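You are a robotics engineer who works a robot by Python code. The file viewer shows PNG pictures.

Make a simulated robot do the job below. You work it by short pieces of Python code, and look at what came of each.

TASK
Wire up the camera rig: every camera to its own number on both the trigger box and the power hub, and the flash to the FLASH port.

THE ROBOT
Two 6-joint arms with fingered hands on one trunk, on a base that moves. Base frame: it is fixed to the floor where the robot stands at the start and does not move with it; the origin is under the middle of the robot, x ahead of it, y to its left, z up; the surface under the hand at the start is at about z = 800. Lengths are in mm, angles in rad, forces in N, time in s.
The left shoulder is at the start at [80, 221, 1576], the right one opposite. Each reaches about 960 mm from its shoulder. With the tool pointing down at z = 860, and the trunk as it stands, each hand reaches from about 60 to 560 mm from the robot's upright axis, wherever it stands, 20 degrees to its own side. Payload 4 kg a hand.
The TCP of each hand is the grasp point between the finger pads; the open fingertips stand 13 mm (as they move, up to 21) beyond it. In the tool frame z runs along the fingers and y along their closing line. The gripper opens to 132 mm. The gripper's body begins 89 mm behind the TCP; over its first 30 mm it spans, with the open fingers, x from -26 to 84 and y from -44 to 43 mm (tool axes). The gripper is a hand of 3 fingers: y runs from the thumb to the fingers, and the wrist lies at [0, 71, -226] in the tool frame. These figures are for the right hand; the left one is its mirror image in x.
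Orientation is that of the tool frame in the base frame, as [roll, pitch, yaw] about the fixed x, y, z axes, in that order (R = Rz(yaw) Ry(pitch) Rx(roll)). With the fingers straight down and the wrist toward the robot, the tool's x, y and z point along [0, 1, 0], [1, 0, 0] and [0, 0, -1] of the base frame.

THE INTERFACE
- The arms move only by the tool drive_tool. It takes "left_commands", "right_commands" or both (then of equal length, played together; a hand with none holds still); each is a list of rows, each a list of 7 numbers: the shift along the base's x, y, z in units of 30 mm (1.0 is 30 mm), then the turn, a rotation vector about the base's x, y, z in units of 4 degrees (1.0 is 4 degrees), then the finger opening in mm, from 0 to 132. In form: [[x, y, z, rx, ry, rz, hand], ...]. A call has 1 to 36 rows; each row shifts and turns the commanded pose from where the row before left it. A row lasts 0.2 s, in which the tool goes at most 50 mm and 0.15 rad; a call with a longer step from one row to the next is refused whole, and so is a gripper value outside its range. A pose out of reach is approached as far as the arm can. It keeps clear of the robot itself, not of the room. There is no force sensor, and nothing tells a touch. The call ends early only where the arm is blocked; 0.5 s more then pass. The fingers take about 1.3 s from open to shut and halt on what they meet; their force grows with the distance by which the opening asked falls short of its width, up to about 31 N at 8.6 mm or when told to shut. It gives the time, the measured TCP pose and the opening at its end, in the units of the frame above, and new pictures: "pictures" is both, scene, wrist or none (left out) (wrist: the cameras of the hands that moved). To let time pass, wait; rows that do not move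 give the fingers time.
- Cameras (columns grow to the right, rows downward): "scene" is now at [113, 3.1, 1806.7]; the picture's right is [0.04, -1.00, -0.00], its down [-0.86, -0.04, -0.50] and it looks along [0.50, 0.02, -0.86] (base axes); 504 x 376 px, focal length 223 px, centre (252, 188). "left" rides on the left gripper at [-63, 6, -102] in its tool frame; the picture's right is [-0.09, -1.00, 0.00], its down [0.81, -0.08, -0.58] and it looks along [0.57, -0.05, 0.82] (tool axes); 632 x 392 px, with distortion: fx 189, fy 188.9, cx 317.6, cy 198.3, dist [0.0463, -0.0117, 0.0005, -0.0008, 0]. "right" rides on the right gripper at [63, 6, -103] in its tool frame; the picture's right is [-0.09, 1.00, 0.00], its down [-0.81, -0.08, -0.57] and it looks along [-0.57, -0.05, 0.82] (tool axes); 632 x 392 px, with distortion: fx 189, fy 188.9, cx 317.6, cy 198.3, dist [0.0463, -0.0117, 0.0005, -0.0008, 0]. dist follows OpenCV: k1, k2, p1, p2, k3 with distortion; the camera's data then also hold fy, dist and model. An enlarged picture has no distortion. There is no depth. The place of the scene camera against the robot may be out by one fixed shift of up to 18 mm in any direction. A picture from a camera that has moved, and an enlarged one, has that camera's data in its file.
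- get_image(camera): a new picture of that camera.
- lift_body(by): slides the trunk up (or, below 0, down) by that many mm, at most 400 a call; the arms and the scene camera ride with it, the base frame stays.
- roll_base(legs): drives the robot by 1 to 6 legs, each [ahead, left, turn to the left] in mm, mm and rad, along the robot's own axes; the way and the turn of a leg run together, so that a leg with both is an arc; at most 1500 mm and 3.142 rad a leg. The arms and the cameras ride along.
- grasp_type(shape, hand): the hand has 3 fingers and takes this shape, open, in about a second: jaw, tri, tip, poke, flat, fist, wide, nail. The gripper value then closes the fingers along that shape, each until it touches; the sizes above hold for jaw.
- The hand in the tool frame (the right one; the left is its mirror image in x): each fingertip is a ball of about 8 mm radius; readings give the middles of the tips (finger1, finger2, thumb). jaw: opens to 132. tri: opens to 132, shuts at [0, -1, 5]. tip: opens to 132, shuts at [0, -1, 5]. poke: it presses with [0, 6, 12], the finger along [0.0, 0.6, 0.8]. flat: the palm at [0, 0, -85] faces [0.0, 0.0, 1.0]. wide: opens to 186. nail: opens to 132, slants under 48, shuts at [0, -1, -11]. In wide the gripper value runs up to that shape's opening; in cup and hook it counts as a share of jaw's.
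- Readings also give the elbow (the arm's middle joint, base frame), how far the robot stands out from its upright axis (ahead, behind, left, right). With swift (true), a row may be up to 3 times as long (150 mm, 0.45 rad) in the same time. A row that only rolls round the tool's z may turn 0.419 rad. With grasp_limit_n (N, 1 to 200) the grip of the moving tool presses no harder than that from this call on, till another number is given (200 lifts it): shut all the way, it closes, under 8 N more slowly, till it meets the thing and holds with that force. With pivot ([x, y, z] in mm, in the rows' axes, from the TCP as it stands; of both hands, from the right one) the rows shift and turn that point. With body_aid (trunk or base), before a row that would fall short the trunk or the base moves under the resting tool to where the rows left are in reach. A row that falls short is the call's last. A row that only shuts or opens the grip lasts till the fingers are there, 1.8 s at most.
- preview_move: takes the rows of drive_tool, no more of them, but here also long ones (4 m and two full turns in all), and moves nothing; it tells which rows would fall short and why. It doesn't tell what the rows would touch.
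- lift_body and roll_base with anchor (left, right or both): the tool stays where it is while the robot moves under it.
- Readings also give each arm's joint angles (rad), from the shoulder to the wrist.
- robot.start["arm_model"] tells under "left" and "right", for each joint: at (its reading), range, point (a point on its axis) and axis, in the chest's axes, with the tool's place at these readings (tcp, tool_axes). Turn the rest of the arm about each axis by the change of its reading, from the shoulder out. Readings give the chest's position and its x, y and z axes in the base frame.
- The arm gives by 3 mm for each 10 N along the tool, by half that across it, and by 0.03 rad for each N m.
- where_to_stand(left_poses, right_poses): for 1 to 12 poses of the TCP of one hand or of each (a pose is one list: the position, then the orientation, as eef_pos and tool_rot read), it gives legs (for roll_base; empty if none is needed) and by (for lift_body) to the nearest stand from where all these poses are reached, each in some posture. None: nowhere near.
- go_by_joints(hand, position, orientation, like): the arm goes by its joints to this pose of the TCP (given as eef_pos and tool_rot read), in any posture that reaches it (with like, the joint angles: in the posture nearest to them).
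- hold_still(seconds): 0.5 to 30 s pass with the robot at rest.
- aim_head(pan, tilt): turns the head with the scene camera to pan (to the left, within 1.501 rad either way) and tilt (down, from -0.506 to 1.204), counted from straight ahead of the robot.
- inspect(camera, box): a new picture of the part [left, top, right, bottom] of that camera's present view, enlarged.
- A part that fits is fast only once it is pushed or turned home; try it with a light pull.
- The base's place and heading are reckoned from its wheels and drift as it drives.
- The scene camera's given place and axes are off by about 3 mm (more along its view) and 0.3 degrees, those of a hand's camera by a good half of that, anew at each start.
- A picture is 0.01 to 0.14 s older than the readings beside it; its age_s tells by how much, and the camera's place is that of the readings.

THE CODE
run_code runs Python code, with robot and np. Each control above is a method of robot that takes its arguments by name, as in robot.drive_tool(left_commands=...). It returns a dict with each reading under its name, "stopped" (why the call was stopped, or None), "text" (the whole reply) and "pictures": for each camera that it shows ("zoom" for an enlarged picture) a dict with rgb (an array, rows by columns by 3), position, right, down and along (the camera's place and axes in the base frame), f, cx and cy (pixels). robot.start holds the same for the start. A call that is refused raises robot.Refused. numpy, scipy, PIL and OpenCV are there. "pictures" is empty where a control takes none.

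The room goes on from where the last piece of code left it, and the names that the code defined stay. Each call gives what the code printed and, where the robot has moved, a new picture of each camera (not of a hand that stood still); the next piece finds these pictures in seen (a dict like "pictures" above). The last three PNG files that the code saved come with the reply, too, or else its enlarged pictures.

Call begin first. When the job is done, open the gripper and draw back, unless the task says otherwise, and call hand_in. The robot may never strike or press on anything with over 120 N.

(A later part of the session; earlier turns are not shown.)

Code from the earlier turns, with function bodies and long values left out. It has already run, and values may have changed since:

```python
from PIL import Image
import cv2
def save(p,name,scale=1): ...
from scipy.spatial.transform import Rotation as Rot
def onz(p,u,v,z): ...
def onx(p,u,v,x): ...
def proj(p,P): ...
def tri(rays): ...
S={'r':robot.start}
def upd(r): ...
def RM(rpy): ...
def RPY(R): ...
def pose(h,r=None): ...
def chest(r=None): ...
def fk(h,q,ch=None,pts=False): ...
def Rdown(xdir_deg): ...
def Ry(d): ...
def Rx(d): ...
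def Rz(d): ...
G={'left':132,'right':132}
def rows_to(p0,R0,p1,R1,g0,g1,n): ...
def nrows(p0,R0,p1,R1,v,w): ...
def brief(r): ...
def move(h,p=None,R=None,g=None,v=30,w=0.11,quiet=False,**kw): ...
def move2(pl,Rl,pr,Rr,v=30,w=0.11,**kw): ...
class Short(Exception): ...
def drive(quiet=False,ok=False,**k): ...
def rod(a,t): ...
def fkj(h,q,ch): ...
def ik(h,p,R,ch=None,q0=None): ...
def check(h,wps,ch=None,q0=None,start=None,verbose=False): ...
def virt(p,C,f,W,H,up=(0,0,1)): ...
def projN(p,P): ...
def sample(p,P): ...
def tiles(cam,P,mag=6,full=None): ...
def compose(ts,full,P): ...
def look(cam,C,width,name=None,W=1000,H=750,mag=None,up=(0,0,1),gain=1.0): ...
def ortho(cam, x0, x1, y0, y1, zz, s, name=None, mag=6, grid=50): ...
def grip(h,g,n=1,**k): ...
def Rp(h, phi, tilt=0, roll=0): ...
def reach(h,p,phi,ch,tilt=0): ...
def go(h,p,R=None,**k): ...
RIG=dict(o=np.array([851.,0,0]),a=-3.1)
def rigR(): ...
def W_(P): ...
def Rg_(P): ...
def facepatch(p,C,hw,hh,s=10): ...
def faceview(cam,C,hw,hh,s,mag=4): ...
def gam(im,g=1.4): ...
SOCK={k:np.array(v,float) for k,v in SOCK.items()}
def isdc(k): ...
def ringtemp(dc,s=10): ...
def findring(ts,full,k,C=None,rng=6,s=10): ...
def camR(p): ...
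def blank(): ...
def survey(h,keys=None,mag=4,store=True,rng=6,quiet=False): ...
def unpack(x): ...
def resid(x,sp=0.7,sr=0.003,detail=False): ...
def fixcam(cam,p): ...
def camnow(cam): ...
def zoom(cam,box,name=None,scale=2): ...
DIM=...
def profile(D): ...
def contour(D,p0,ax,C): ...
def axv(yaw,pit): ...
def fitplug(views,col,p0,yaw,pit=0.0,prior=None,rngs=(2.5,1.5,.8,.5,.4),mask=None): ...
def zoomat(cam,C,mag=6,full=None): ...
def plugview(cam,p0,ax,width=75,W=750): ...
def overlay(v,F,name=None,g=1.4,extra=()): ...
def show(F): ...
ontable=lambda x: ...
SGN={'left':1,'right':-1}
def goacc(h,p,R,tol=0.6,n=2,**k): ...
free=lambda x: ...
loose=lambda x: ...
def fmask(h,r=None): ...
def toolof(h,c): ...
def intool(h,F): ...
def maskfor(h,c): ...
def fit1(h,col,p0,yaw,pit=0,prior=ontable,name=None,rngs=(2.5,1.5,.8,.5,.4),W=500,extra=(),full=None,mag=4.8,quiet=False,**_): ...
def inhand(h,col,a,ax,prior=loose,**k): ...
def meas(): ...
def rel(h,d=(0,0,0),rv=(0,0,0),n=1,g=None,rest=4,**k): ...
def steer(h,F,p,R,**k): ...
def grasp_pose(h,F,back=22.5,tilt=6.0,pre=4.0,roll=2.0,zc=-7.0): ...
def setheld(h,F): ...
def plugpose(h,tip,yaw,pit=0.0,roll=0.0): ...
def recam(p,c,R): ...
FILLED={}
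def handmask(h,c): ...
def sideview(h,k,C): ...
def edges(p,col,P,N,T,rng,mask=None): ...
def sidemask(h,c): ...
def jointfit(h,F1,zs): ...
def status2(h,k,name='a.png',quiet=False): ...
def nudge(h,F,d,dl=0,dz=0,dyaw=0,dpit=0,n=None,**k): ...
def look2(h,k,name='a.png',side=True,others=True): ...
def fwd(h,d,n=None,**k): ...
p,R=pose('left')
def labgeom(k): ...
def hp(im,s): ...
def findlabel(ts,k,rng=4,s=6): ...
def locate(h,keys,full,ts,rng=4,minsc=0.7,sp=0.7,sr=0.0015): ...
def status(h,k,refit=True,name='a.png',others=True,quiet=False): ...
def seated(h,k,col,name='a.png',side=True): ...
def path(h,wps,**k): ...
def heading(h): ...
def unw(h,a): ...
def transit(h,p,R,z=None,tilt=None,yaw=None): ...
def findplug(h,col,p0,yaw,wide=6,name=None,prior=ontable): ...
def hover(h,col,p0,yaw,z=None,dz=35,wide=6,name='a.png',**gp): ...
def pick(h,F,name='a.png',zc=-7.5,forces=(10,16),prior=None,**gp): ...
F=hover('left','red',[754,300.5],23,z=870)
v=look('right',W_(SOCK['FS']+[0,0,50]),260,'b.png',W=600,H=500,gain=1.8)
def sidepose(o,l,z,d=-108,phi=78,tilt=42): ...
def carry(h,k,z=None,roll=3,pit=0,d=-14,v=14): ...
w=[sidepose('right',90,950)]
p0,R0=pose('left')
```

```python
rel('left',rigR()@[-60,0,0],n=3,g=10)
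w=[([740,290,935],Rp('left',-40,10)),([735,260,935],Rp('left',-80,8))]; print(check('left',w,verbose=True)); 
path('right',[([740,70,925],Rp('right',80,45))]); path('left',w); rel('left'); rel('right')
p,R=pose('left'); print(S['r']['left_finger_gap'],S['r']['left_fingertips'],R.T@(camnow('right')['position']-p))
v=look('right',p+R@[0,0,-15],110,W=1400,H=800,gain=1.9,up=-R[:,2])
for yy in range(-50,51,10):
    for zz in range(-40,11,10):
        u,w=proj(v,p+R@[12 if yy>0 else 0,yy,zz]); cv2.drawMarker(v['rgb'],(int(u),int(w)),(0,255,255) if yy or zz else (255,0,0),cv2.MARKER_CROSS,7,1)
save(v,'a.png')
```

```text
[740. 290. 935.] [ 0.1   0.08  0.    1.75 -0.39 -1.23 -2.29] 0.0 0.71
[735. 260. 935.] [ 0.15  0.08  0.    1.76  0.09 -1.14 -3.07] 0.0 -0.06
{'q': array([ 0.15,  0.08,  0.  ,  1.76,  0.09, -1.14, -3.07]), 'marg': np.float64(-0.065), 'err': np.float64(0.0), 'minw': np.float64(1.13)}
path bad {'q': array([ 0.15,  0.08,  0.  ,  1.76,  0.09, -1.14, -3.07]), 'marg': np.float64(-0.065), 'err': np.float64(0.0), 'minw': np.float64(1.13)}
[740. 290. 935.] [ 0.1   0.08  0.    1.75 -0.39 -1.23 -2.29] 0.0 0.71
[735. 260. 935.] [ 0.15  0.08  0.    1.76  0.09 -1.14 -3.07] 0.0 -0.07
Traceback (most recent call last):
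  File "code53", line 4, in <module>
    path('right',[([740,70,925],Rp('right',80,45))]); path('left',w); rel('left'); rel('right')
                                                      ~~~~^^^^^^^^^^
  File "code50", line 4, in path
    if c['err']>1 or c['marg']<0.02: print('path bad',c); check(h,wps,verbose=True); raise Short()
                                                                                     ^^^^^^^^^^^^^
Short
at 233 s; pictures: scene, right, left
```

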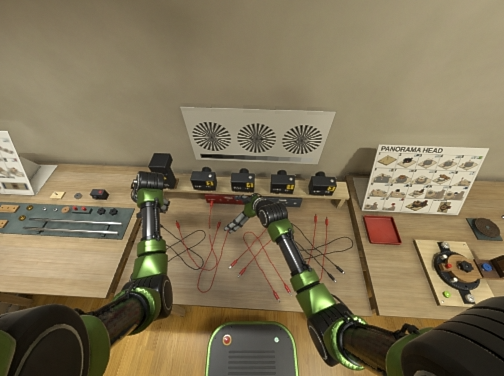

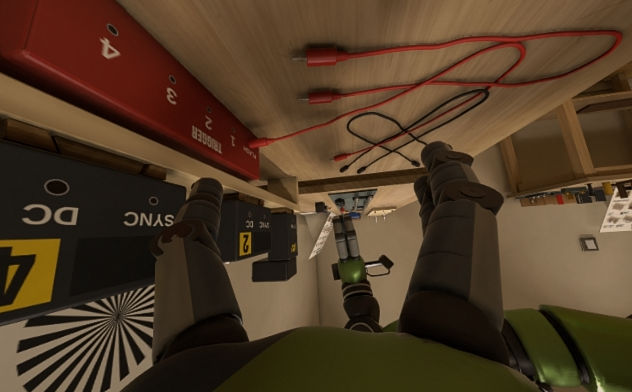

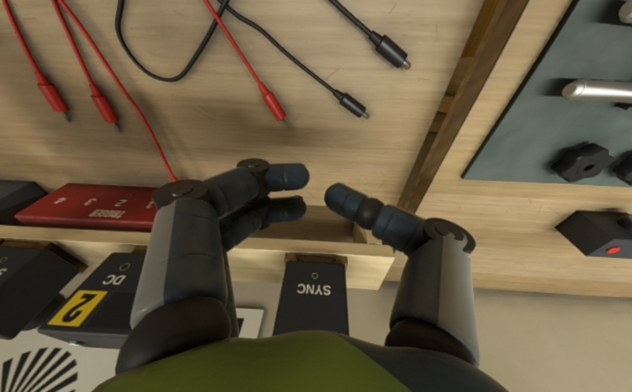

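```python
w=[([700,300,945],Rp('left',-40,5)),([640,215,945],Rp('left',-73,0))]; print(check('left',w,verbose=True)); 
path('left',w); rel('left')
p,R=pose('left'); print(S['r']['left_finger_gap'],S['r']['left_fingertips'],R.T@(camnow('right')['position']-p))
v=look('right',p+R@[0,0,-15],110,W=1400,H=800,gain=1.9,up=-R[:,2])
for yy in range(-50,51,10):
    for zz in range(-40,11,10):
        u,w=proj(v,p+R@[12 if yy>0 else 0,yy,zz]); cv2.drawMarker(v['rgb'],(int(u),int(w)),(0,255,255) if yy or zz else (255,0,0),cv2.MARKER_CROSS,7,1)
save(v,'a.png')
```

```text
[700. 300. 945.] [ 0.1   0.02  0.    1.86 -0.43 -1.32 -2.35] 0.0 0.65
[640. 215. 945.] [-0.08 -0.15  0.    2.05 -0.26 -1.24 -2.76] 0.0 0.24
{'q': array([-0.08, -0.15,  0.  ,  2.05, -0.26, -1.24, -2.76]), 'marg': np.float64(0.242), 'err': np.float64(0.0), 'minw': np.float64(1.24)}
9.9 [[-11.7, 12.7, -9.6], [11.9, 12.5, -11.3], [0.8, -13.5, -11.4]] [274.02   7.52 -10.15]
at 238 s; pictures: scene, left, a.png
```

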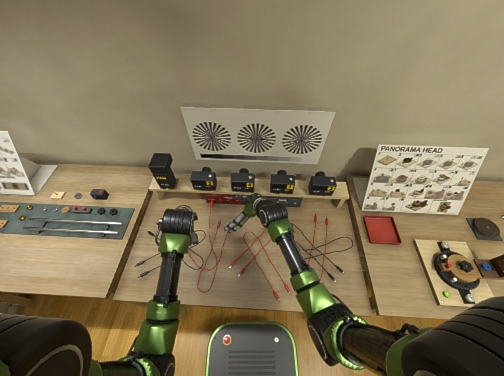

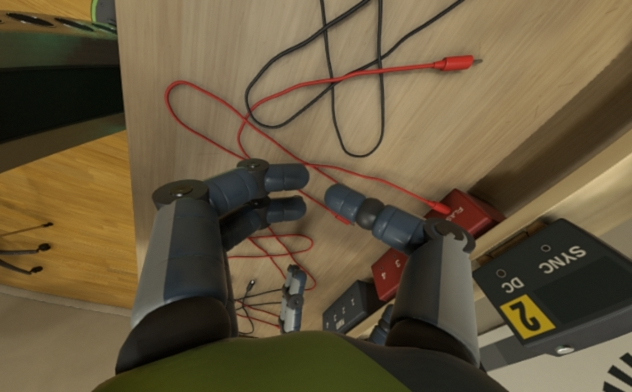

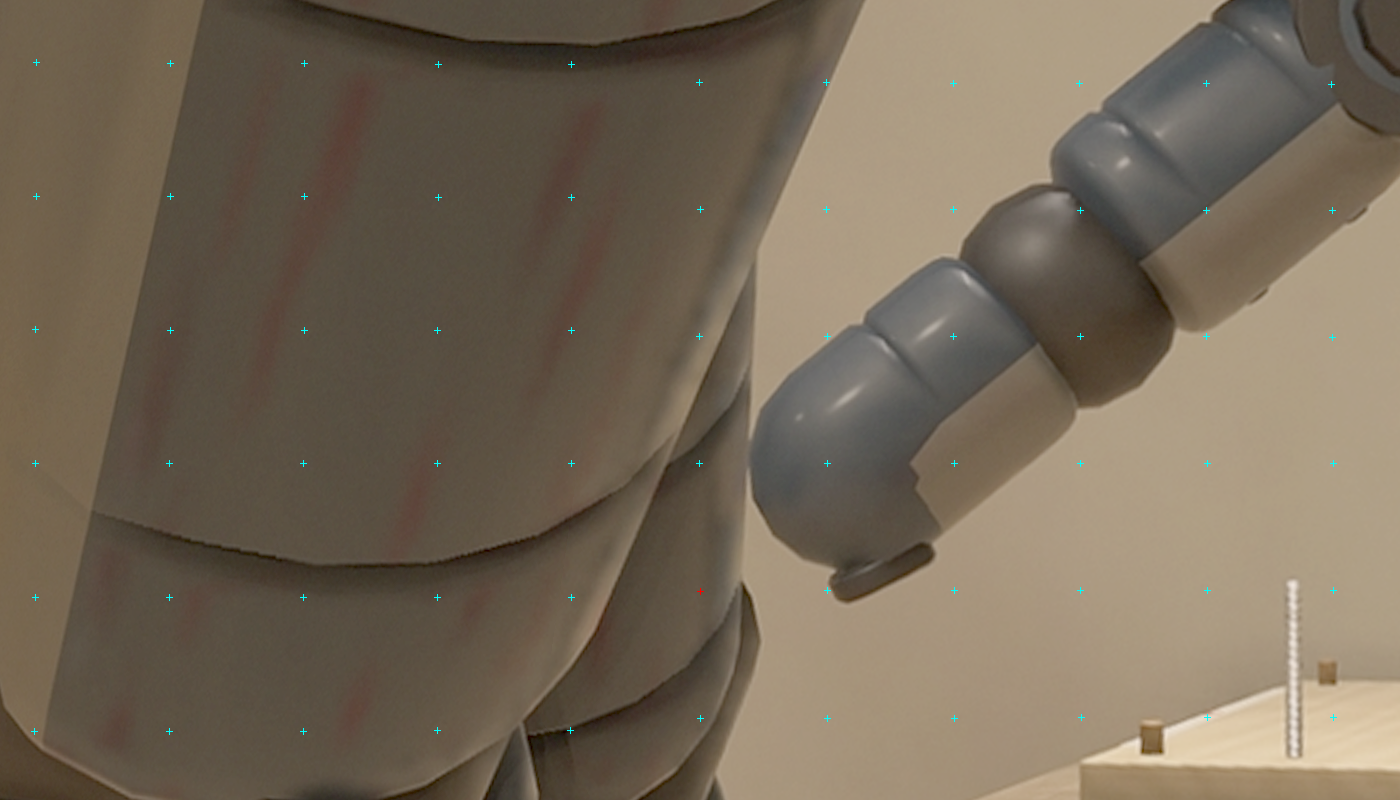

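```python
p0,R0=pose('right'); c=camnow('right')['position']; dR=Rz(14)
path('right',[(c+dR@(p0-c),dR@R0)]); rel('right')
v=look('right',p+R@[0,0,-15],130,W=1400,H=700,gain=1.9,up=-R[:,2])
for yy in range(-50,61,10):
    for zz in range(-40,11,10):
        u,w=proj(v,p+R@[12 if yy>0 else 0,yy,zz]); cv2.drawMarker(v['rgb'],(int(u),int(w)),(0,255,255) if yy or zz else (255,0,0),cv2.MARKER_CROSS,7,1)
save(v,'a.png')
```

```text
at 240 s; pictures: scene, right, a.png
```

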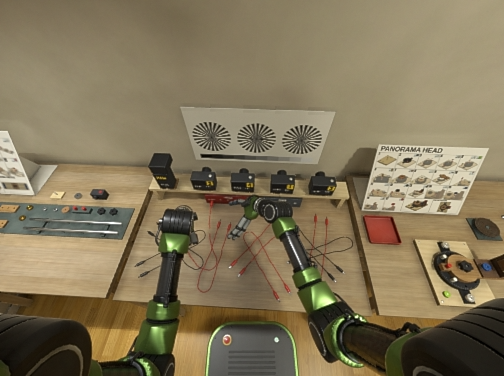

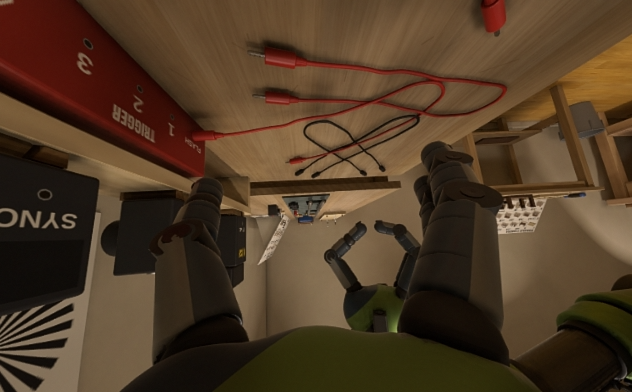

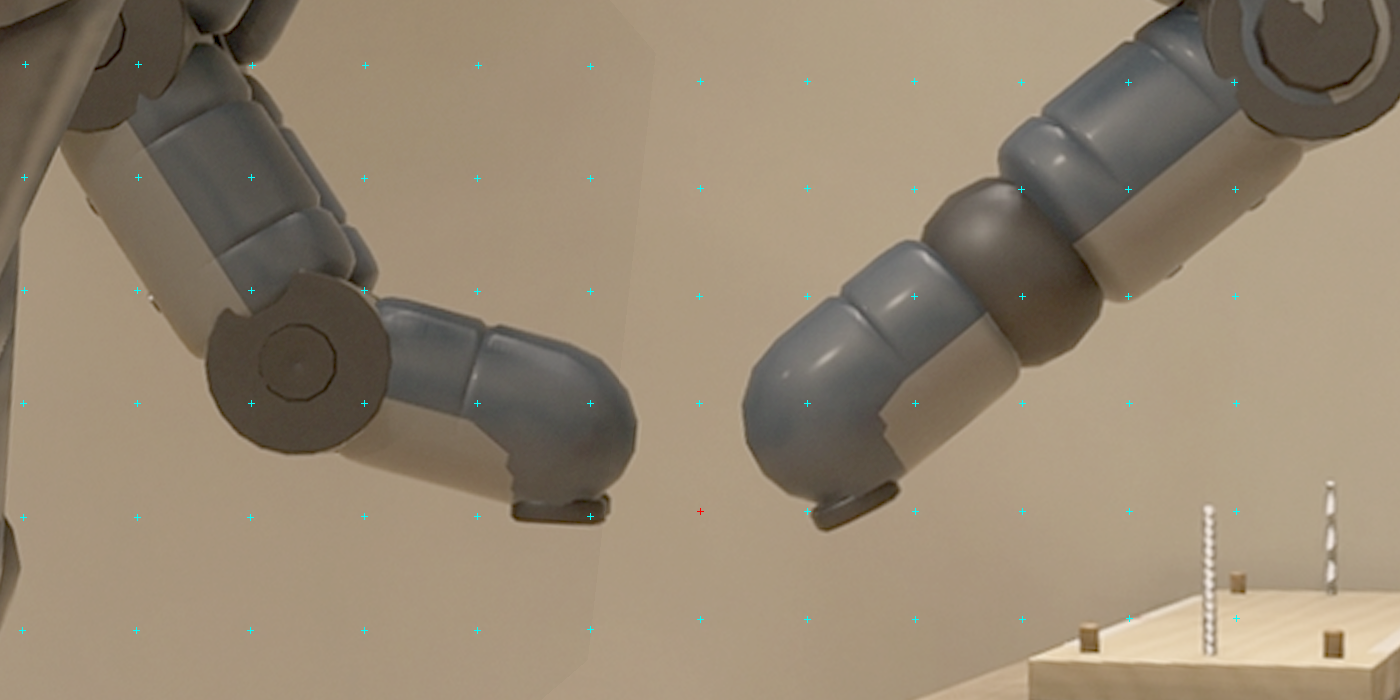

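```python
def grasp_pose(h,F,back=22.0,tilt=3.0,pre=4.0,roll=0.0,zc=-7.0):
    sg=1 if h=='right' else -1
    R=Rp(h,F['yaw']+sg*pre,tilt,sg*roll); mid=F['p']-back*axv(F['x'][3],0)
    return mid-R@np.array([0,-0.5,zc]),R
def pick(h,F,name='a.png',zc=-10,f0=8,forces=(12,),prior=None,**gp):
    col=F['col']; prior=prior or free
    p,R=grasp_pose(h,F,**gp); steer(h,F,p+[0,0,14],R,n=3)
    F=fit1(h,col,F['p'],F['yaw'],prior=ontable,quiet=True); p,R=grasp_pose(h,F,**gp); steer(h,F,p+[0,0,5],R,n=2)
    F=fit1(h,col,F['p'],F['yaw'],prior=prior,quiet=True); print('above',F['a'],F['p'],F['n']); assert F['n']>90
    p,R=grasp_pose(h,F,zc=zc,**gp); steer(h,F,p,R,n=3)
    F=fit1(h,col,F['p'],F['yaw'],prior=prior,quiet=True); print('down',F['a'],F['n'],'zmid %.1f'%(F['a'][2]-F['axt'][2]*F['a'][0]/SGN[h]))
    grip(h,0,1,grasp_limit_n=f0); grip(h,0,4); gaps=[S['r'][h+'_finger_gap']]
    rel(h,[0,0,12],n=3); gaps+=[S['r'][h+'_finger_gap']]
    for f in forces: gaps.append(grip(h,0,5,grasp_limit_n=f)[h+'_finger_gap'])
    print('gaps',gaps)
    Fb=inhand(h,col,F['a'],F['axt']); setheld(h,Fb); print('  zmid %.1f'%(Fb['a'][2]-Fb['axt'][2]*Fb['a'][0]/SGN[h])); Image.fromarray(np.hstack([F['im'],Fb['im']])).save(name); return Fb
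c=fixcam('left',seen['left']) if 'left' in seen else camnow('left'); c=camnow('left')
a=onz(c,472,61,805.85); b=onz(c,438,66,805.85); yw=np.degrees(np.arctan2(*(a-b)[1::-1])); print(a,yw)
F=hover('left','red',a,yw,z=930)
```

```text
[760.62 335.07 805.85] 28.471589200049824
red shoulder [759.67 334.67 805.73] yaw 25.2 pit -0.2 n 207/218 sd [0.06 0.04 0.09] {0: (50, 0.05), 1: (47, -0.13), 2: (54, -0.02), 3: (16, -0.02), 5: (18, -0.03), 6: (22, -0.08)}
at 247 s; pictures: scene, left, a.png
```

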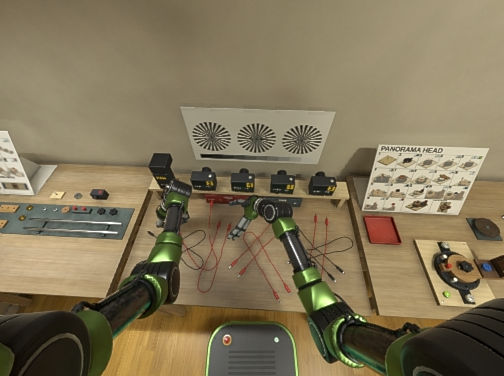

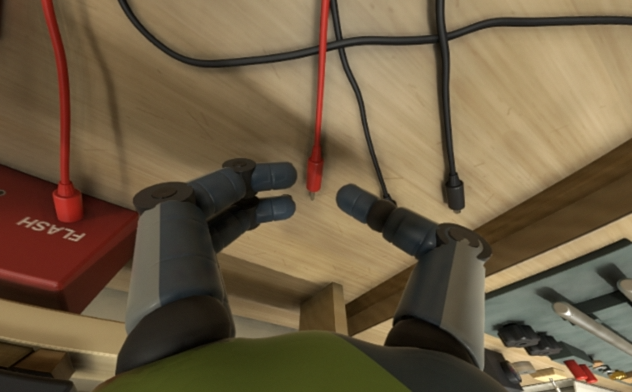

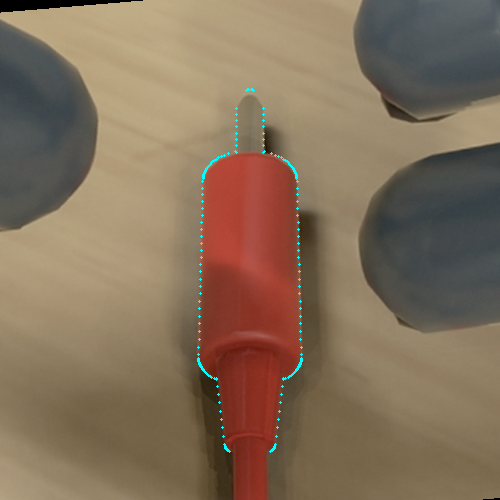

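```python
ontable=lambda x: np.array([(x[2]-805.85-max(0,25*x[4]))/0.25,x[4]/0.02])
free=lambda x: np.array([x[4]/0.01])
F=fit1('left','red',F['p'],F['yaw'])
Fb=pick('left',F)
rel('left',[15,10,0],n=2); rel('left',[-15,-10,0],n=2); upd(robot.hold_still(seconds=3))
Fc=inhand('left','red',Fb['a'],Fb['axt'])
```

```text
red shoulder [759.66 334.67 805.73] yaw 25.2 pit -0.2 n 206/218 sd [0.06 0.04 0.09] {0: (50, 0.05), 1: (46, -0.11), 2: (54, -0.03), 3: (16, -0.02), 5: (18, -0.04), 6: (22, -0.08)}
above [22.18 -2.53 -0.84] [759.24 334.05 804.67] 182
down [22.17 -2.44 -5.1 ] 175 zmid -6.9
gaps [7.1, 6.5, 6.4]
  in tool [20.78 -1.78 -5.96] yaw -5.1 dip 6.4 tip [33.75 -2.94 -4.5 ] n 82 | world [759.28 333.32 815.43] 26.1 -3.6
  zmid -8.3
  in tool [20.67 -1.75 -6.03] yaw -5.0 dip 6.6 tip [33.63 -2.89 -4.52] n 81 | world [759.26 332.93 814.66] 26.0 -3.7
at 262 s; pictures: scene, left, a.png
```

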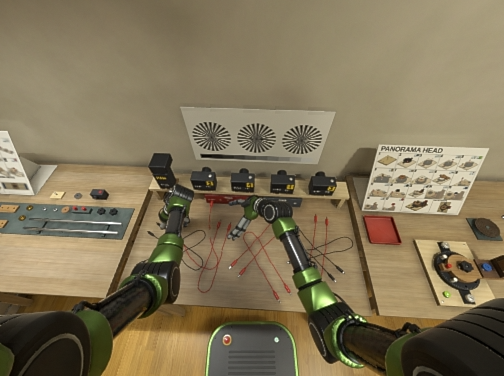

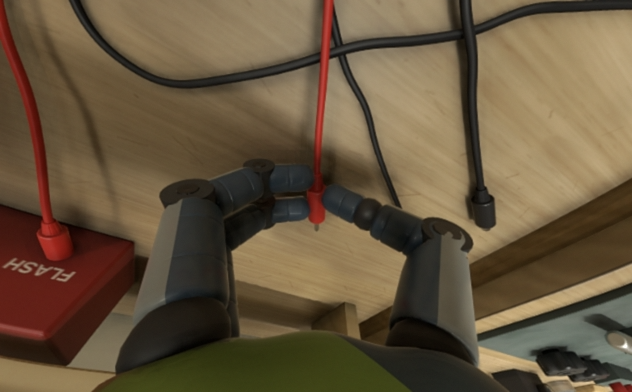

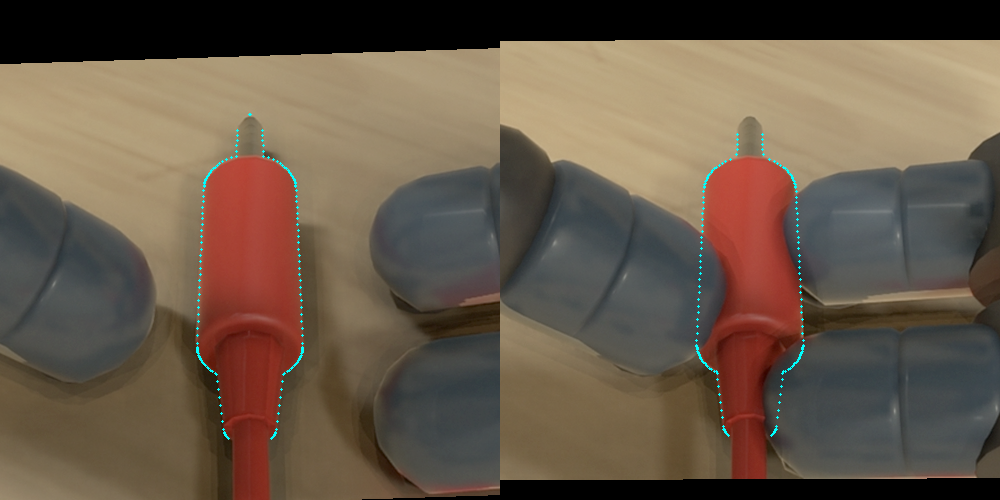

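```python
setheld('left',Fc)
def held(h):
    g=S['r'][h+'_finger_gap']
    if g<2.5: print('LOST, gap',g); raise Short()
    return g
def carry(h,k,z=None,roll=3,pit=0,d=-14,v=12,via=()):
    p1,R=plugpose(h,W_(SOCK[k]+[-50,0,6]),RIG['a'],pit,roll); p2,_=plugpose(h,W_(SOCK[k]+[d,0,0]),RIG['a'],pit,roll); gs=[]
    w=list(via)+transit(h,p1,R,z) if not via else None
    for q in via: path(h,[q],v=v,w=0.07); gs.append(held(h))
    w=transit(h,p1,R,z); c=check(h,w+[(p2,R)]); assert c['err']<1 and c['marg']>0.02,c
    for q in w: move(h,*q,v=v,w=0.07,quiet=True); gs.append(held(h))
    move(h,p2,R,v=8,quiet=True); rel(h); gs.append(held(h)); print('gaps',gs)
path('right',[sidepose('right',90,950)]); 
p0,R0=pose('left')
carry('left','FS',via=[(p0+[0,0,40],R0)]); rel('right')
Fs=status2('left','FS')
```

```text
gaps [6.4, 6.4, 6.4, 6.4]
FS tip(d,l,z) [-13.16  -0.43   1.62] yaw 0.2 pit 1.6 n 105 side 29 | mono [-13.94  -0.5    2.13] 0.6 | slip [ 0.94 -0.25  0.93] rings FS 2S 2D fs tf 6
at 274 s; pictures: scene, right, left, a.png
```

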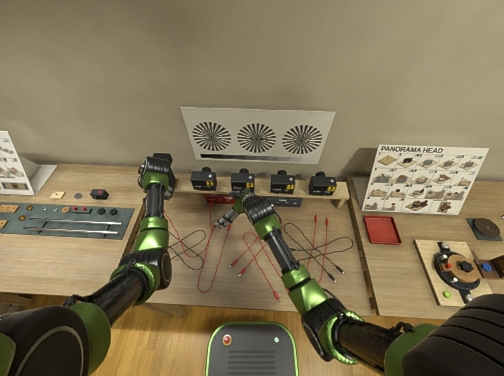

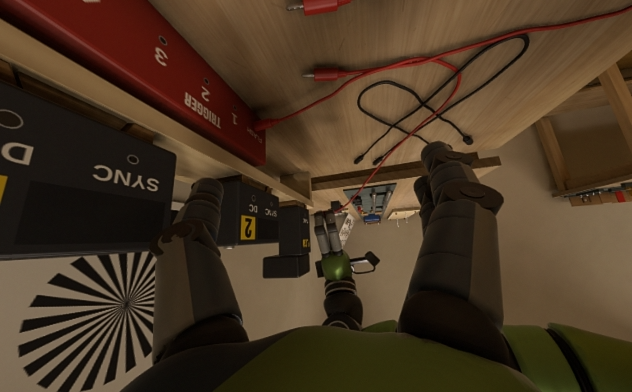

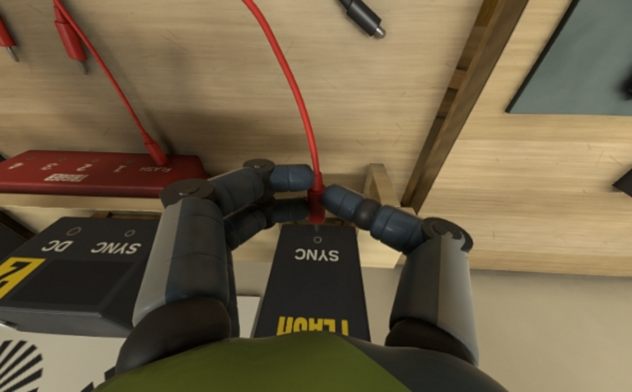

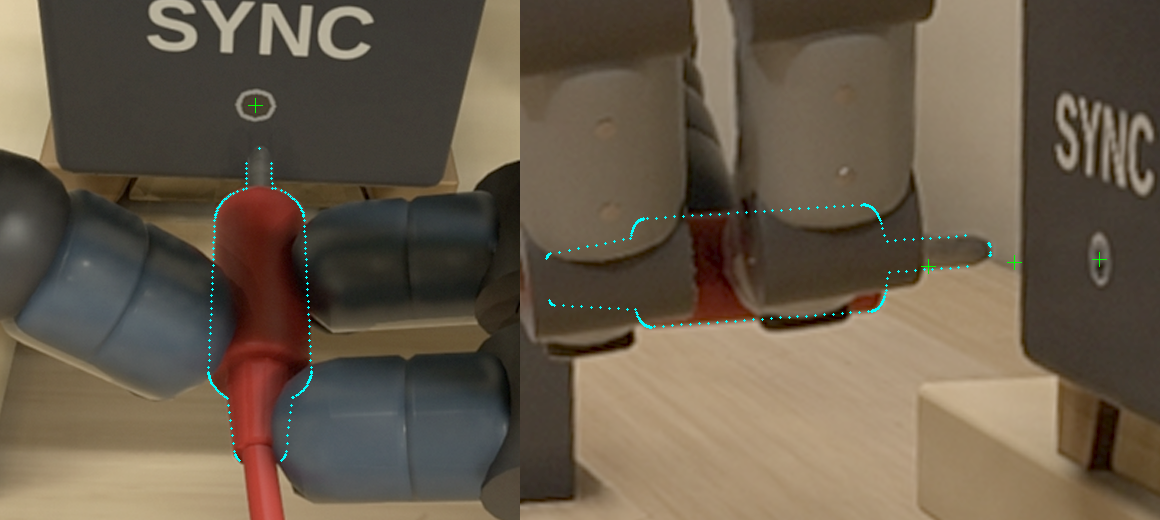

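```python
def align(h,k,F,mintilt=4.5,d=-3.0,tol=0.4):
    setheld(h,F); dip=np.degrees(np.arcsin(F['axt'][2])); want=max(0,min(4,mintilt-dip)); print('dip %.1f, plug pitch %.1f'%(dip,want))
    nudge(h,F,min(d,-7),dyaw=-F['ry'],dpit=want-F['rp']); F=status(h,k,refit=False,name=None)
    for i in range(4):
        nudge(h,F,d); F=status(h,k,refit=False,name=None)
        if abs(F['tip'][1])<tol and abs(F['tip'][2])<tol and F['tip'][0]<-0.8: break
    return F
def plugdepth(h,k,F):
    """fit the plug itself, its axis taken through the socket"""
    col=F['col']; zp=F['zoom']; best=None; x0=np.r_[F['p'],np.arctan2(F['ax'][1],F['ax'][0]),np.arcsin(F['ax'][2])]
    def pr(x):
        ax=rigR().T@axv(x[3],x[4]); q=Rg_(x[:3])-SOCK[k]; q=q-ax*q[0]/ax[0]; return np.array([q[1]/0.25,q[2]/0.25,(x[3]-x0[3])/0.03,x[4]/0.015])
    for b in (0,1.5,3):
        q=Rg_(F['p']); p0=W_([q[0]-b,SOCK[k][1],SOCK[k][2]])
        E=fitplug([zp],col,p0,x0[3],0,prior=pr,mask=maskfor(h,zp),rngs=(1.2,.8,.5,.4))
        if best is None or E['n']>best['n']: best=E
    best['gap']=-(Rg_(best['p'])-SOCK[k])[0]; return best
def enter(h,k,F,to=6.0):
    n=rigR(); nudge(h,F,2.5,n=3); F=status(h,k,refit=False,name=None); im0=F['im']
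    lv=(DIM[F['col']]['Lp']+20); cmd=2.5
    nudge(h,F,F['tip'][0]+(to-2.5),dl=0.6*lv*np.radians(F['ry']),dz=0.6*lv*np.radians(F['rp']),n=3); F=status(h,k,refit=False,name=None)
    E=plugdepth(h,k,F); print('plug depth %.1f n %d'%(DIM[F['col']]['Lp']-E['gap'],E['n'])); F['cmd']=to
    Image.fromarray(np.hstack([im0,overlay(F['v'],E,extra=[W_(SOCK[k])])])).save('a.png'); return F
Fs=align('left','FS',Fs)
Fs=enter('left','FS',Fs)
```

```text
dip 5.1, plug pitch 0.0
FS tip(d,l,z) [-6.69  0.04 -0.45] yaw -0.1 pit -0.2 n 0 slip [ 0. -0. -0.] rings FS 2S 2D fs tf camcorr [-0.17  1.   -0.13]
FS tip(d,l,z) [-3.27 -0.09  0.39] yaw -0.1 pit -0.2 n 0 slip [-0.  0. -0.] rings FS 2S 2D fs tf camcorr [1.61 0.32 0.69]
FS tip(d,l,z) [ 2.87 -0.21  0.62] yaw -0.1 pit -0.2 n 0 slip [ 0.  0. -0.] rings FS 2S 2D fs 2d tf camcorr [ 0.74 -0.24 -1.06]
FS tip(d,l,z) [ 5.06 -0.07 -0.73] yaw -0.2 pit -0.2 n 0 slip [-0. -0.  0.] rings 2S 2D fs 2d tf camcorr [0.07 0.63 0.68]
plug depth 4.3 n 85
at 281 s; pictures: scene, left, a.png
```

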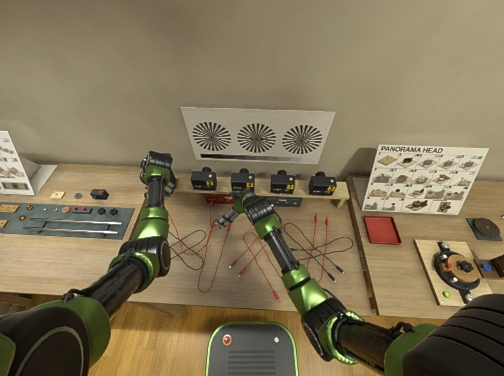

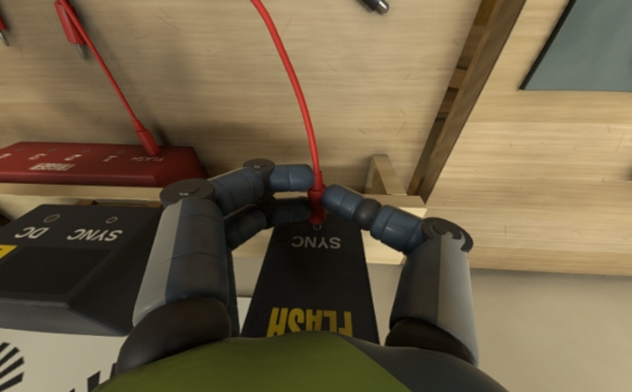

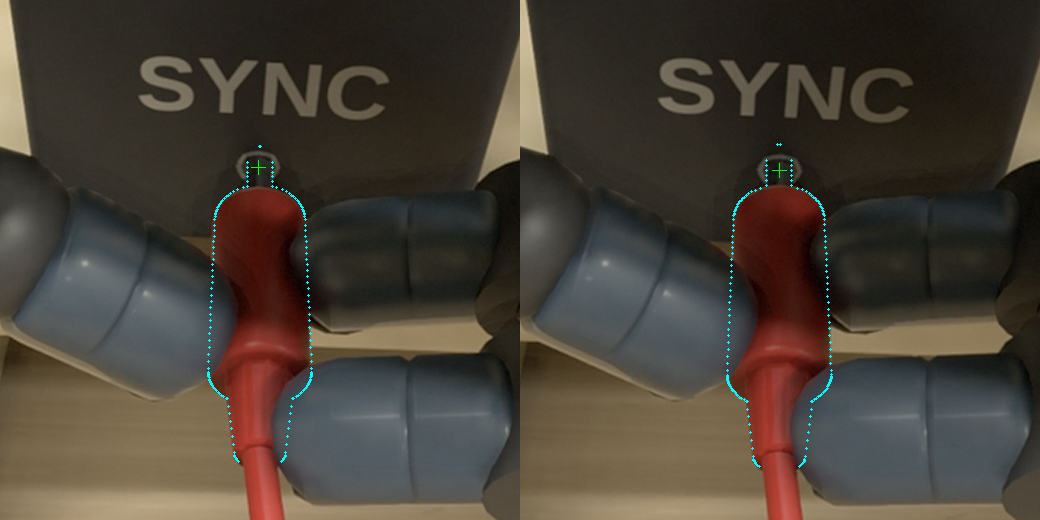

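```python
def push(h,k,F,maxlag=7.0,step=2.2,force=16,name='a.png'):
    Lp=DIM[F['col']]['Lp']; cmd=F['cmd']; lv=Lp+20; grip(h,0,3,grasp_limit_n=force); E=None; ims=[]
    for i in range(12):
        lag=cmd-F['tip'][0]; s_=min(step,maxlag-lag)
        if s_<0.7: print('lag limit'); break
        dl=np.clip(0.6*(lv*np.radians(F['ry'])-F['tip'][1]),-.8,.8); dz=np.clip(0.6*(lv*np.radians(F['rp'])-F['tip'][2]),-.8,.8)
        rel(h,rigR()@[s_,dl,dz],n=2); cmd+=s_; F=status(h,k,refit=False,name=None,quiet=True); E=plugdepth(h,k,F)
        print('cmd %.1f hand'%cmd,F['tip'],'plug gap %.1f n %d grip %.1f'%(E['gap'],E['n'],S['r'][h+'_finger_gap']),len(F['rings'].split())); held(h)
        if E['gap']<0.5 and F['tip'][0]>Lp-0.8 and cmd-F['tip'][0]>1.5: print('home'); break
        if F['tip'][0]>Lp+3.5: print('hand far'); break
    F['cmd']=cmd; F['E']=E
    if E is not None: Image.fromarray(overlay(F['v'],E,extra=[W_(SOCK[k])],g=1.7)).save(name)
    return F
def release(h,k,F,tag,tug=1.5,up=20,side=True):
    fwd(h,-(F['cmd']-F['tip'][0])-tug); F2=status(h,k,refit=False,name=None,quiet=True); print('after light pull, hand',F2['tip'])
    fwd(h,tug*0.7,n=1); grip(h,21,3); rel(h,rigR()@[-4,0,8],n=2); rel(h,rigR()@[-16,0,up-8],n=3); FILLED[k]=tag
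    return seated(h,k,F['col'],side=side)
Fs=push('left','FS',Fs)
```

```text
cmd 8.2 hand [ 8.    0.07 -0.33] plug gap 5.7 n 79 grip 6.1 4
cmd 10.4 hand [8.88 0.24 0.04] plug gap 4.8 n 78 grip 6.1 5
cmd 12.6 hand [ 9.64  0.34 -0.16] plug gap 4.4 n 76 grip 6.1 4
cmd 14.8 hand [10.82  0.35 -0.4 ] plug gap 3.6 n 78 grip 6.1 4
cmd 17.0 hand [14.07 -0.03 -0.28] plug gap 0.8 n 77 grip 5.9 4
cmd 19.2 hand [15.62  0.05  0.11] plug gap -0.6 n 75 grip 5.9 4
home
at 289 s; pictures: scene, left, a.png
```

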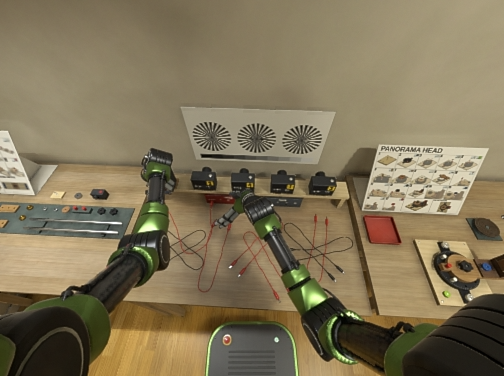

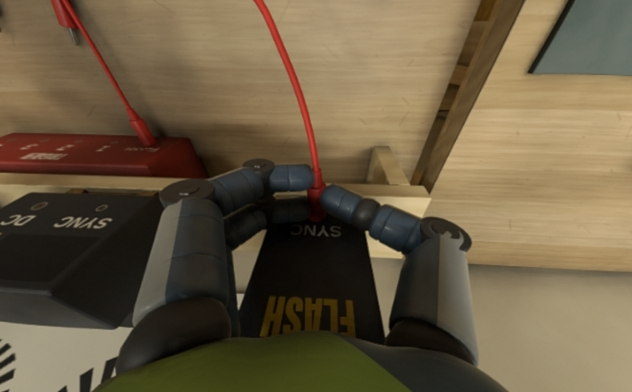

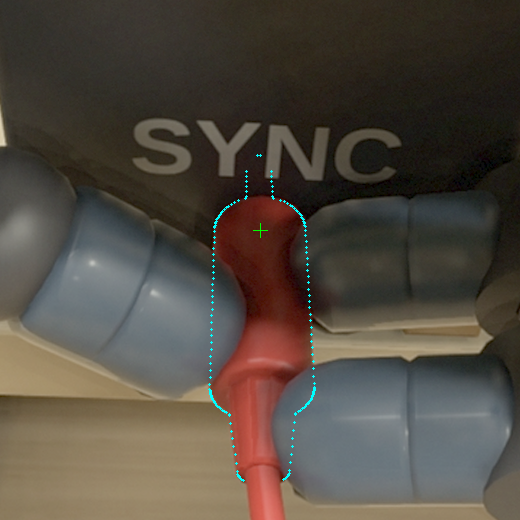

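```python
Fz=release('left','FS',Fs,'A')
def park(hs=('left','right')):
    for h in hs:
        sg=1 if h=='left' else -1; p,R=pose(h); b=np.array(S['r']['robot x, y, heading'])
        q=Rg_(p)
        if q[0]>-95: path(h,[(W_([-95,q[1],p[2]+10]),R)],v=15)
        path(h,transit(h,[b[0]+470,b[1]+sg*560,1020],Rp(h,0,25),z=max(1000,pose(h)[0][2])))
def tablemap(name='b.png',s=1.2,mag=5): return ortho('scene',400,900,-480,500,804,s,name,mag=mag)
park(); upd(robot.aim_head(pan=0,tilt=1.15)); M=tablemap()
```

```text
after light pull, hand [14.83 -0.23  0.31]
FS shoulder [0.62 0.05 0.26] yaw 0.4 pit 0.8 n 166 fs
at 309 s; pictures: scene, right, left, a.png, b.png
```

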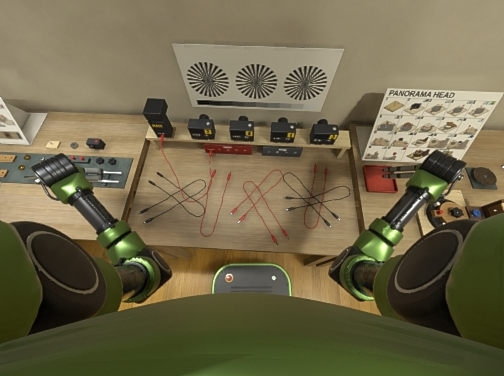

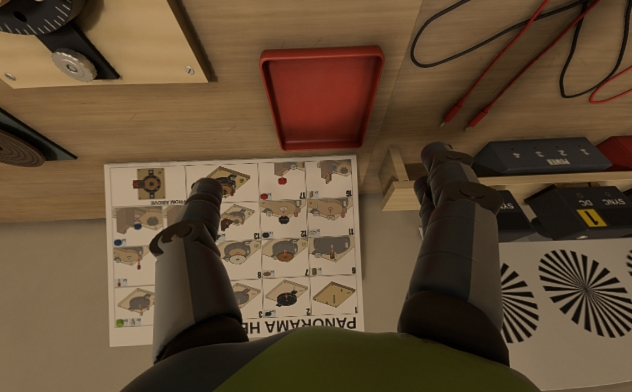

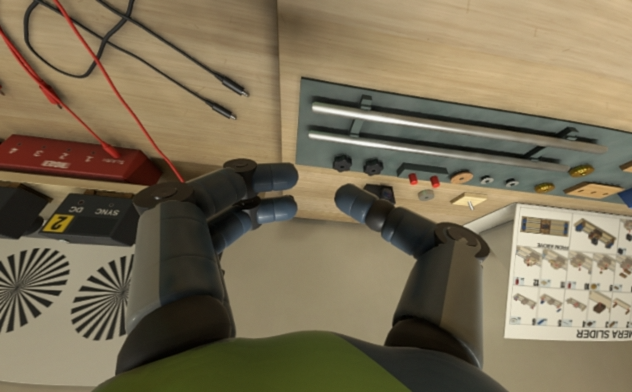

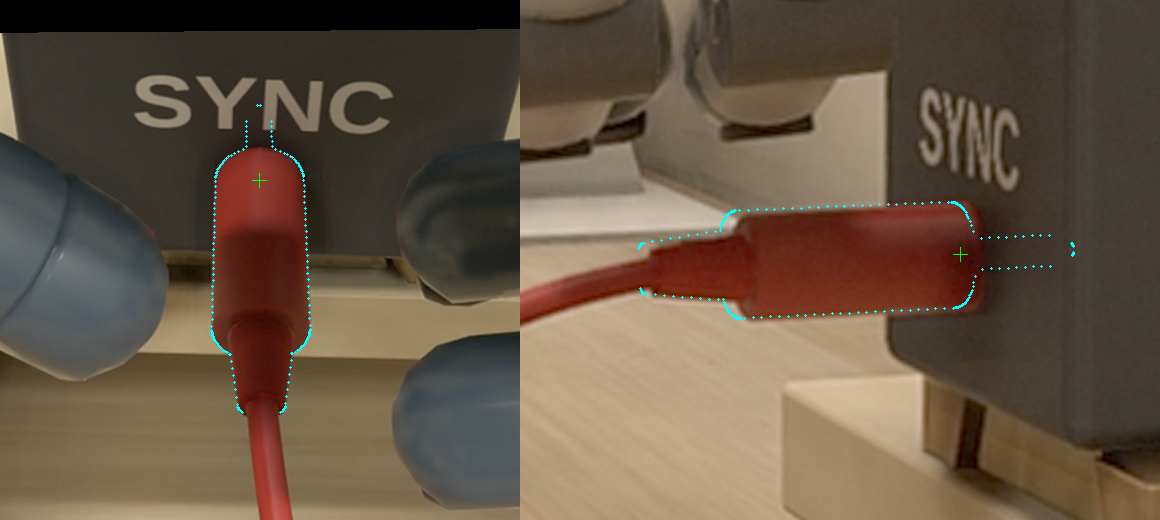

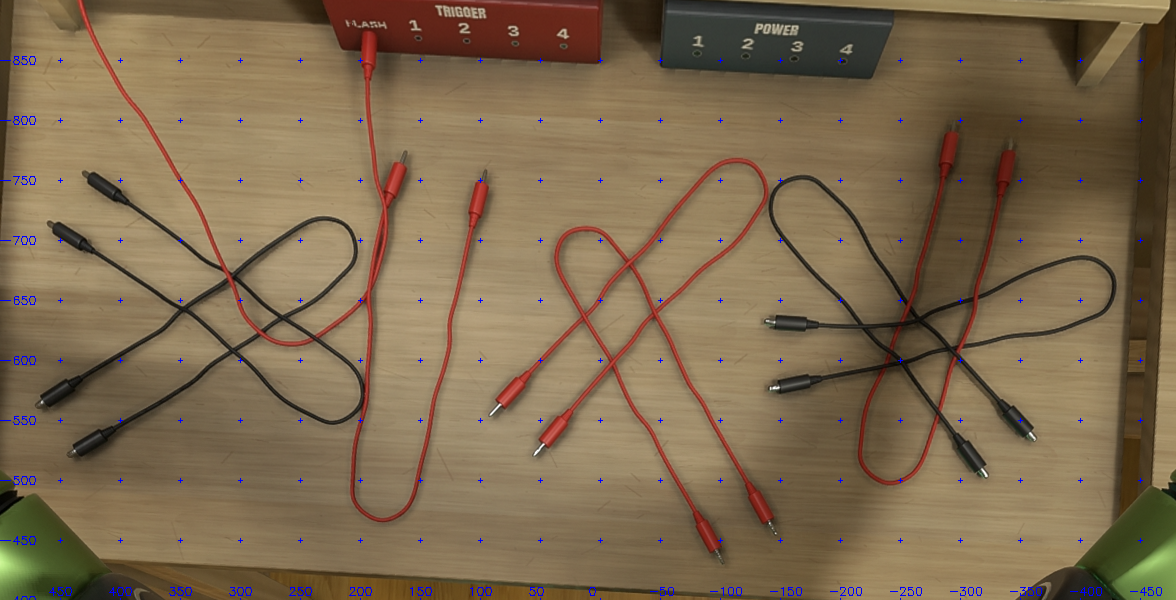

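```python
def reach(h,p,phi,ch,tilt=4,roll=0):
    q0=np.array([-0.17,0.43,0,1.4,-0.75,-1.61,-1.39]); p=np.array(p,float); sg=1 if h=='right' else -1
    q,e,m=ik(h,p,Rp(h,0,tilt,sg*roll),ch,q0); worst=9
    for t in np.linspace(0,1,1+int(abs(phi)/20)+1)[1:]:
        q,e,m=ik(h,p,Rp(h,phi*t,tilt,sg*roll),ch,q if e<1 else np.r_[q[:3],0.5,q[4:]]); worst=min(worst,m)
    return (round(float(m),2) if e<1 else -9)
for c in [(200,-100,1475),(200,-100,1420),(230,-100,1475),(230,-130,1450),(200,-130,1520)]:
    ch=(np.array(c,float),np.eye(3))
    print(c,{k:reach('left',W_(SOCK[k]+[-18,0,-5]),-8,ch,5,3) for k in ['T1','T2','T3','T4','2S','2D','4S','4D','P1']},
      'C',reach('left',[575,70,798],131,ch),'D',reach('left',[460,-88,798],203,ch),'Dr',reach('right',[460,-88,798],-149,ch),'park',reach('left',[460,80,798],-75,ch),'L2',reach('left',[540,420,798],116,ch),'L1',reach('left',[740,405,798],51,ch))
```

```text
(200, -100, 1475) {'T1': 0.75, 'T2': 0.72, 'T3': 0.69, 'T4': 0.63, '2S': 0.58, '2D': 0.52, '4S': 0.39, '4D': 0.36, 'P1': -9} C 0.01 D 0.54 Dr 0.55 park 0.5 L2 -0.03 L1 0.31
(200, -100, 1420) {'T1': 0.6, 'T2': 0.56, 'T3': 0.52, 'T4': 0.49, '2S': 0.45, '2D': 0.4, '4S': 0.27, '4D': 0.24, 'P1': 0.46} C -0.13 D 0.46 Dr 0.42 park 0.44 L2 -0.2 L1 0.33
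(230, -100, 1475) {'T1': 0.7, 'T2': 0.65, 'T3': 0.62, 'T4': 0.58, '2S': 0.54, '2D': 0.48, '4S': 0.35, '4D': 0.31, 'P1': 0.56} C 0.01 D 0.44 Dr 0.6 park 0.43 L2 -0.04 L1 0.47
(230, -130, 1450) {'T1': 0.66, 'T2': 0.62, 'T3': 0.57, 'T4': 0.53, '2S': 0.52, '2D': 0.46, '4S': 0.32, '4D': 0.27, 'P1': 0.47} C -0.09 D 0.56 Dr 0.58 park 0.38 L2 -0.08 L1 0.44
(200, -130, 1520) {'T1': 0.28, 'T2': 0.31, 'T3': 0.18, 'T4': -9, '2S': 0.73, '2D': 0.67, '4S': 0.53, '4D': 0.49, 'P1': -9} C 0.11 D 0.75 Dr 0.69 park 0.53 L2 0.19 L1 -9
at 309 s; pictures: none, as the robot has not moved
```

```python
def relocate(h,keys,rng=7):
    full=camnow(h); ks=[]
    for k in keys:
        u,v=proj(full,W_(SOCK[k]))
        if 30<u<602 and 20<v<322: ks.append(k)
    ts,_=tiles(h,np.array([W_(SOCK[k]+[0,a,b]) for k in ks for a in(-10,10) for b in(-6,20)]),3.2,full)
    c,Rc,fs,dx=locate(h,ks,full,ts,rng=rng,sp=10,sr=0.03)
    # picture pose (odometry) = D * located pose (old rig frame)
    D=camR(full)@Rc.T; da=np.degrees(Rot.from_matrix(D).as_rotvec()); o=np.array(full['position'])+Rz(da[2])@(RIG['o']-c)
    ref=W_(np.mean([f['P'] for f in fs],0)); ref2=np.array(full['position'])+Rz(da[2])@(ref-c)
    print(h,' '.join(f['k'] for f in fs),'shift',ref2-ref,'rot',da); return ref,ref2,da[2],len(fs)
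def setrig(ms):
    ms=[m for m in ms if m[3]>=4]; da=np.mean([m[2] for m in ms]); R=Rz(da); t=np.mean([m[1]-R@m[0] for m in ms],0)
    RIG['o']=R@RIG['o']+t; RIG['a']+=da; print(RIG)
path('right',transit('right',[640,-300,1000],Rp('right',0,25)))
r=upd(robot.roll_base(legs=[[23,-100,0]])); r=upd(robot.lift_body(by=12)); print(r['robot x, y, heading'],r['chest position'])
path('left',transit('left',[720,130,960],Rp('left',-4,20))); rel('left'); ms=[relocate('left',list(SOCK))]
path('right',transit('right',[720,-150,960],Rp('right',-4,20))); rel('right'); ms.append(relocate('right',list(SOCK)))
setrig(ms)
O=ortho('left',660,800,60,230,804,4,'a.png',mag=3,grid=10)
```

```text
[200.4, -97.6, -0.004] [203.2, -98.4, 1486.9]
left T1 T2 P1 P2 P3 P4 2D 4S 1S 1D t1 t2 p3 p4 2s 2d 4s 1d shift [ 1.79  2.24 -0.59] rot [0.02 0.09 0.04]
path bad {'q': array([-0.59,  0.18,  0.  ,  1.64, -0.8 , -1.93, -1.04]), 'marg': np.float64(-0.027), 'err': np.float64(0.0), 'minw': np.float64(1.61)}
[ 720.  -150.  1012.9] [-0.59  0.21  0.    1.75 -0.84 -2.03 -1.16] 0.0 -0.03
[ 720. -150.  960.] [-0.59  0.18  0.    1.64 -0.8  -1.93 -1.04] 0.0 0.07
Traceback (most recent call last):
  File "code63", line 19, in <module>
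    path('right',transit('right',[720,-150,960],Rp('right',-4,20))); rel('right'); ms.append(relocate('right',list(SOCK)))
    ~~~~^^^^^^^^^^^^^^^^^^^^^^^^^^^^^^^^^^^^^^^^^^^^^^^^^^^^^^^^^^^
  File "code50", line 4, in path
    if c['err']>1 or c['marg']<0.02: print('path bad',c); check(h,wps,verbose=True); raise Short()
                                                                                     ^^^^^^^^^^^^^
Short
at 320 s; pictures: scene, right, left, 878_zoom.png, 879_zoom.png, 880_zoom.png
```

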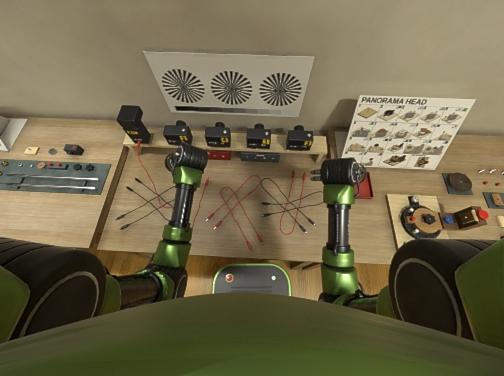

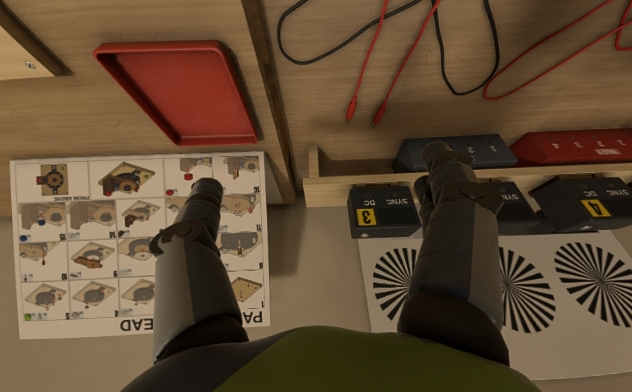

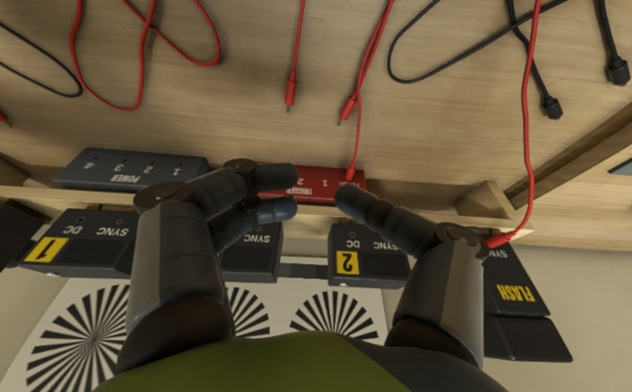

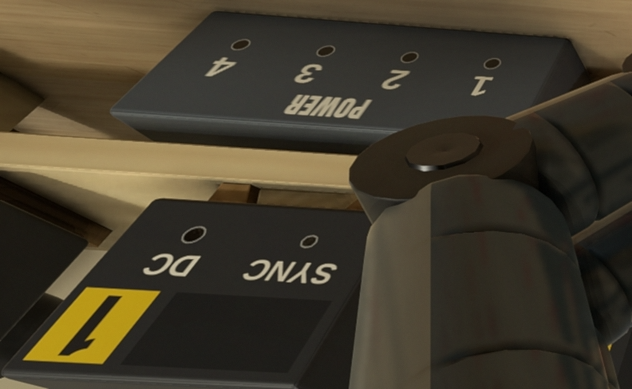

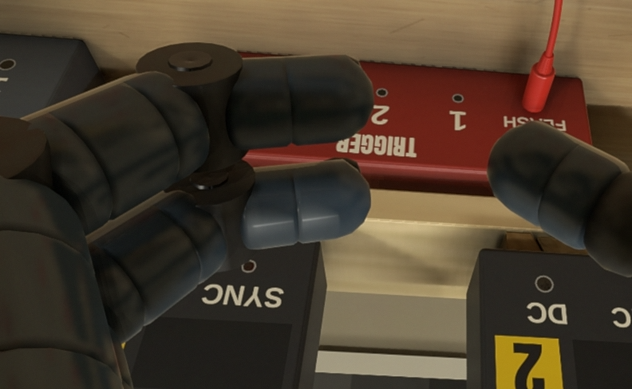

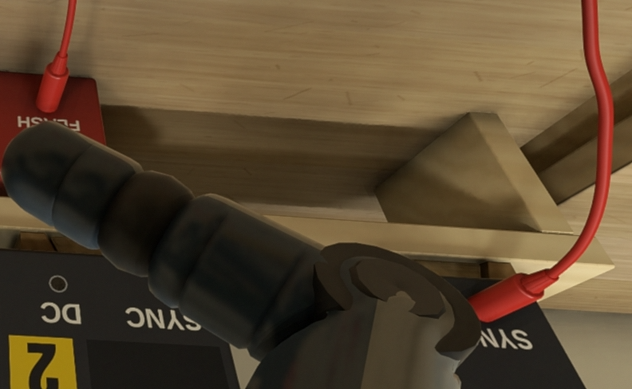

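```python
path('right',[([720,-280,960],Rp('right',-4,25))]); rel('right'); ms.append(relocate('right',list(SOCK)))
setrig(ms)
path('left',[([700,150,880],Rp('left',-15,5))]); rel('left')
O=ortho('left',660,800,70,240,804,4,'a.png',mag=3,grid=10)
```

```text
right T3 T4 P1 P3 P4 4D 3S 3D p1 p3 p4 4d 3s 3d shift [-0.17  1.27 -0.18] rot [0.09 0.04 0.01]
{'o': array([853.09,   1.69,  -0.38]), 'a': np.float64(-3.5950608965683233)}
at 325 s; pictures: scene, right, left, a.png
```

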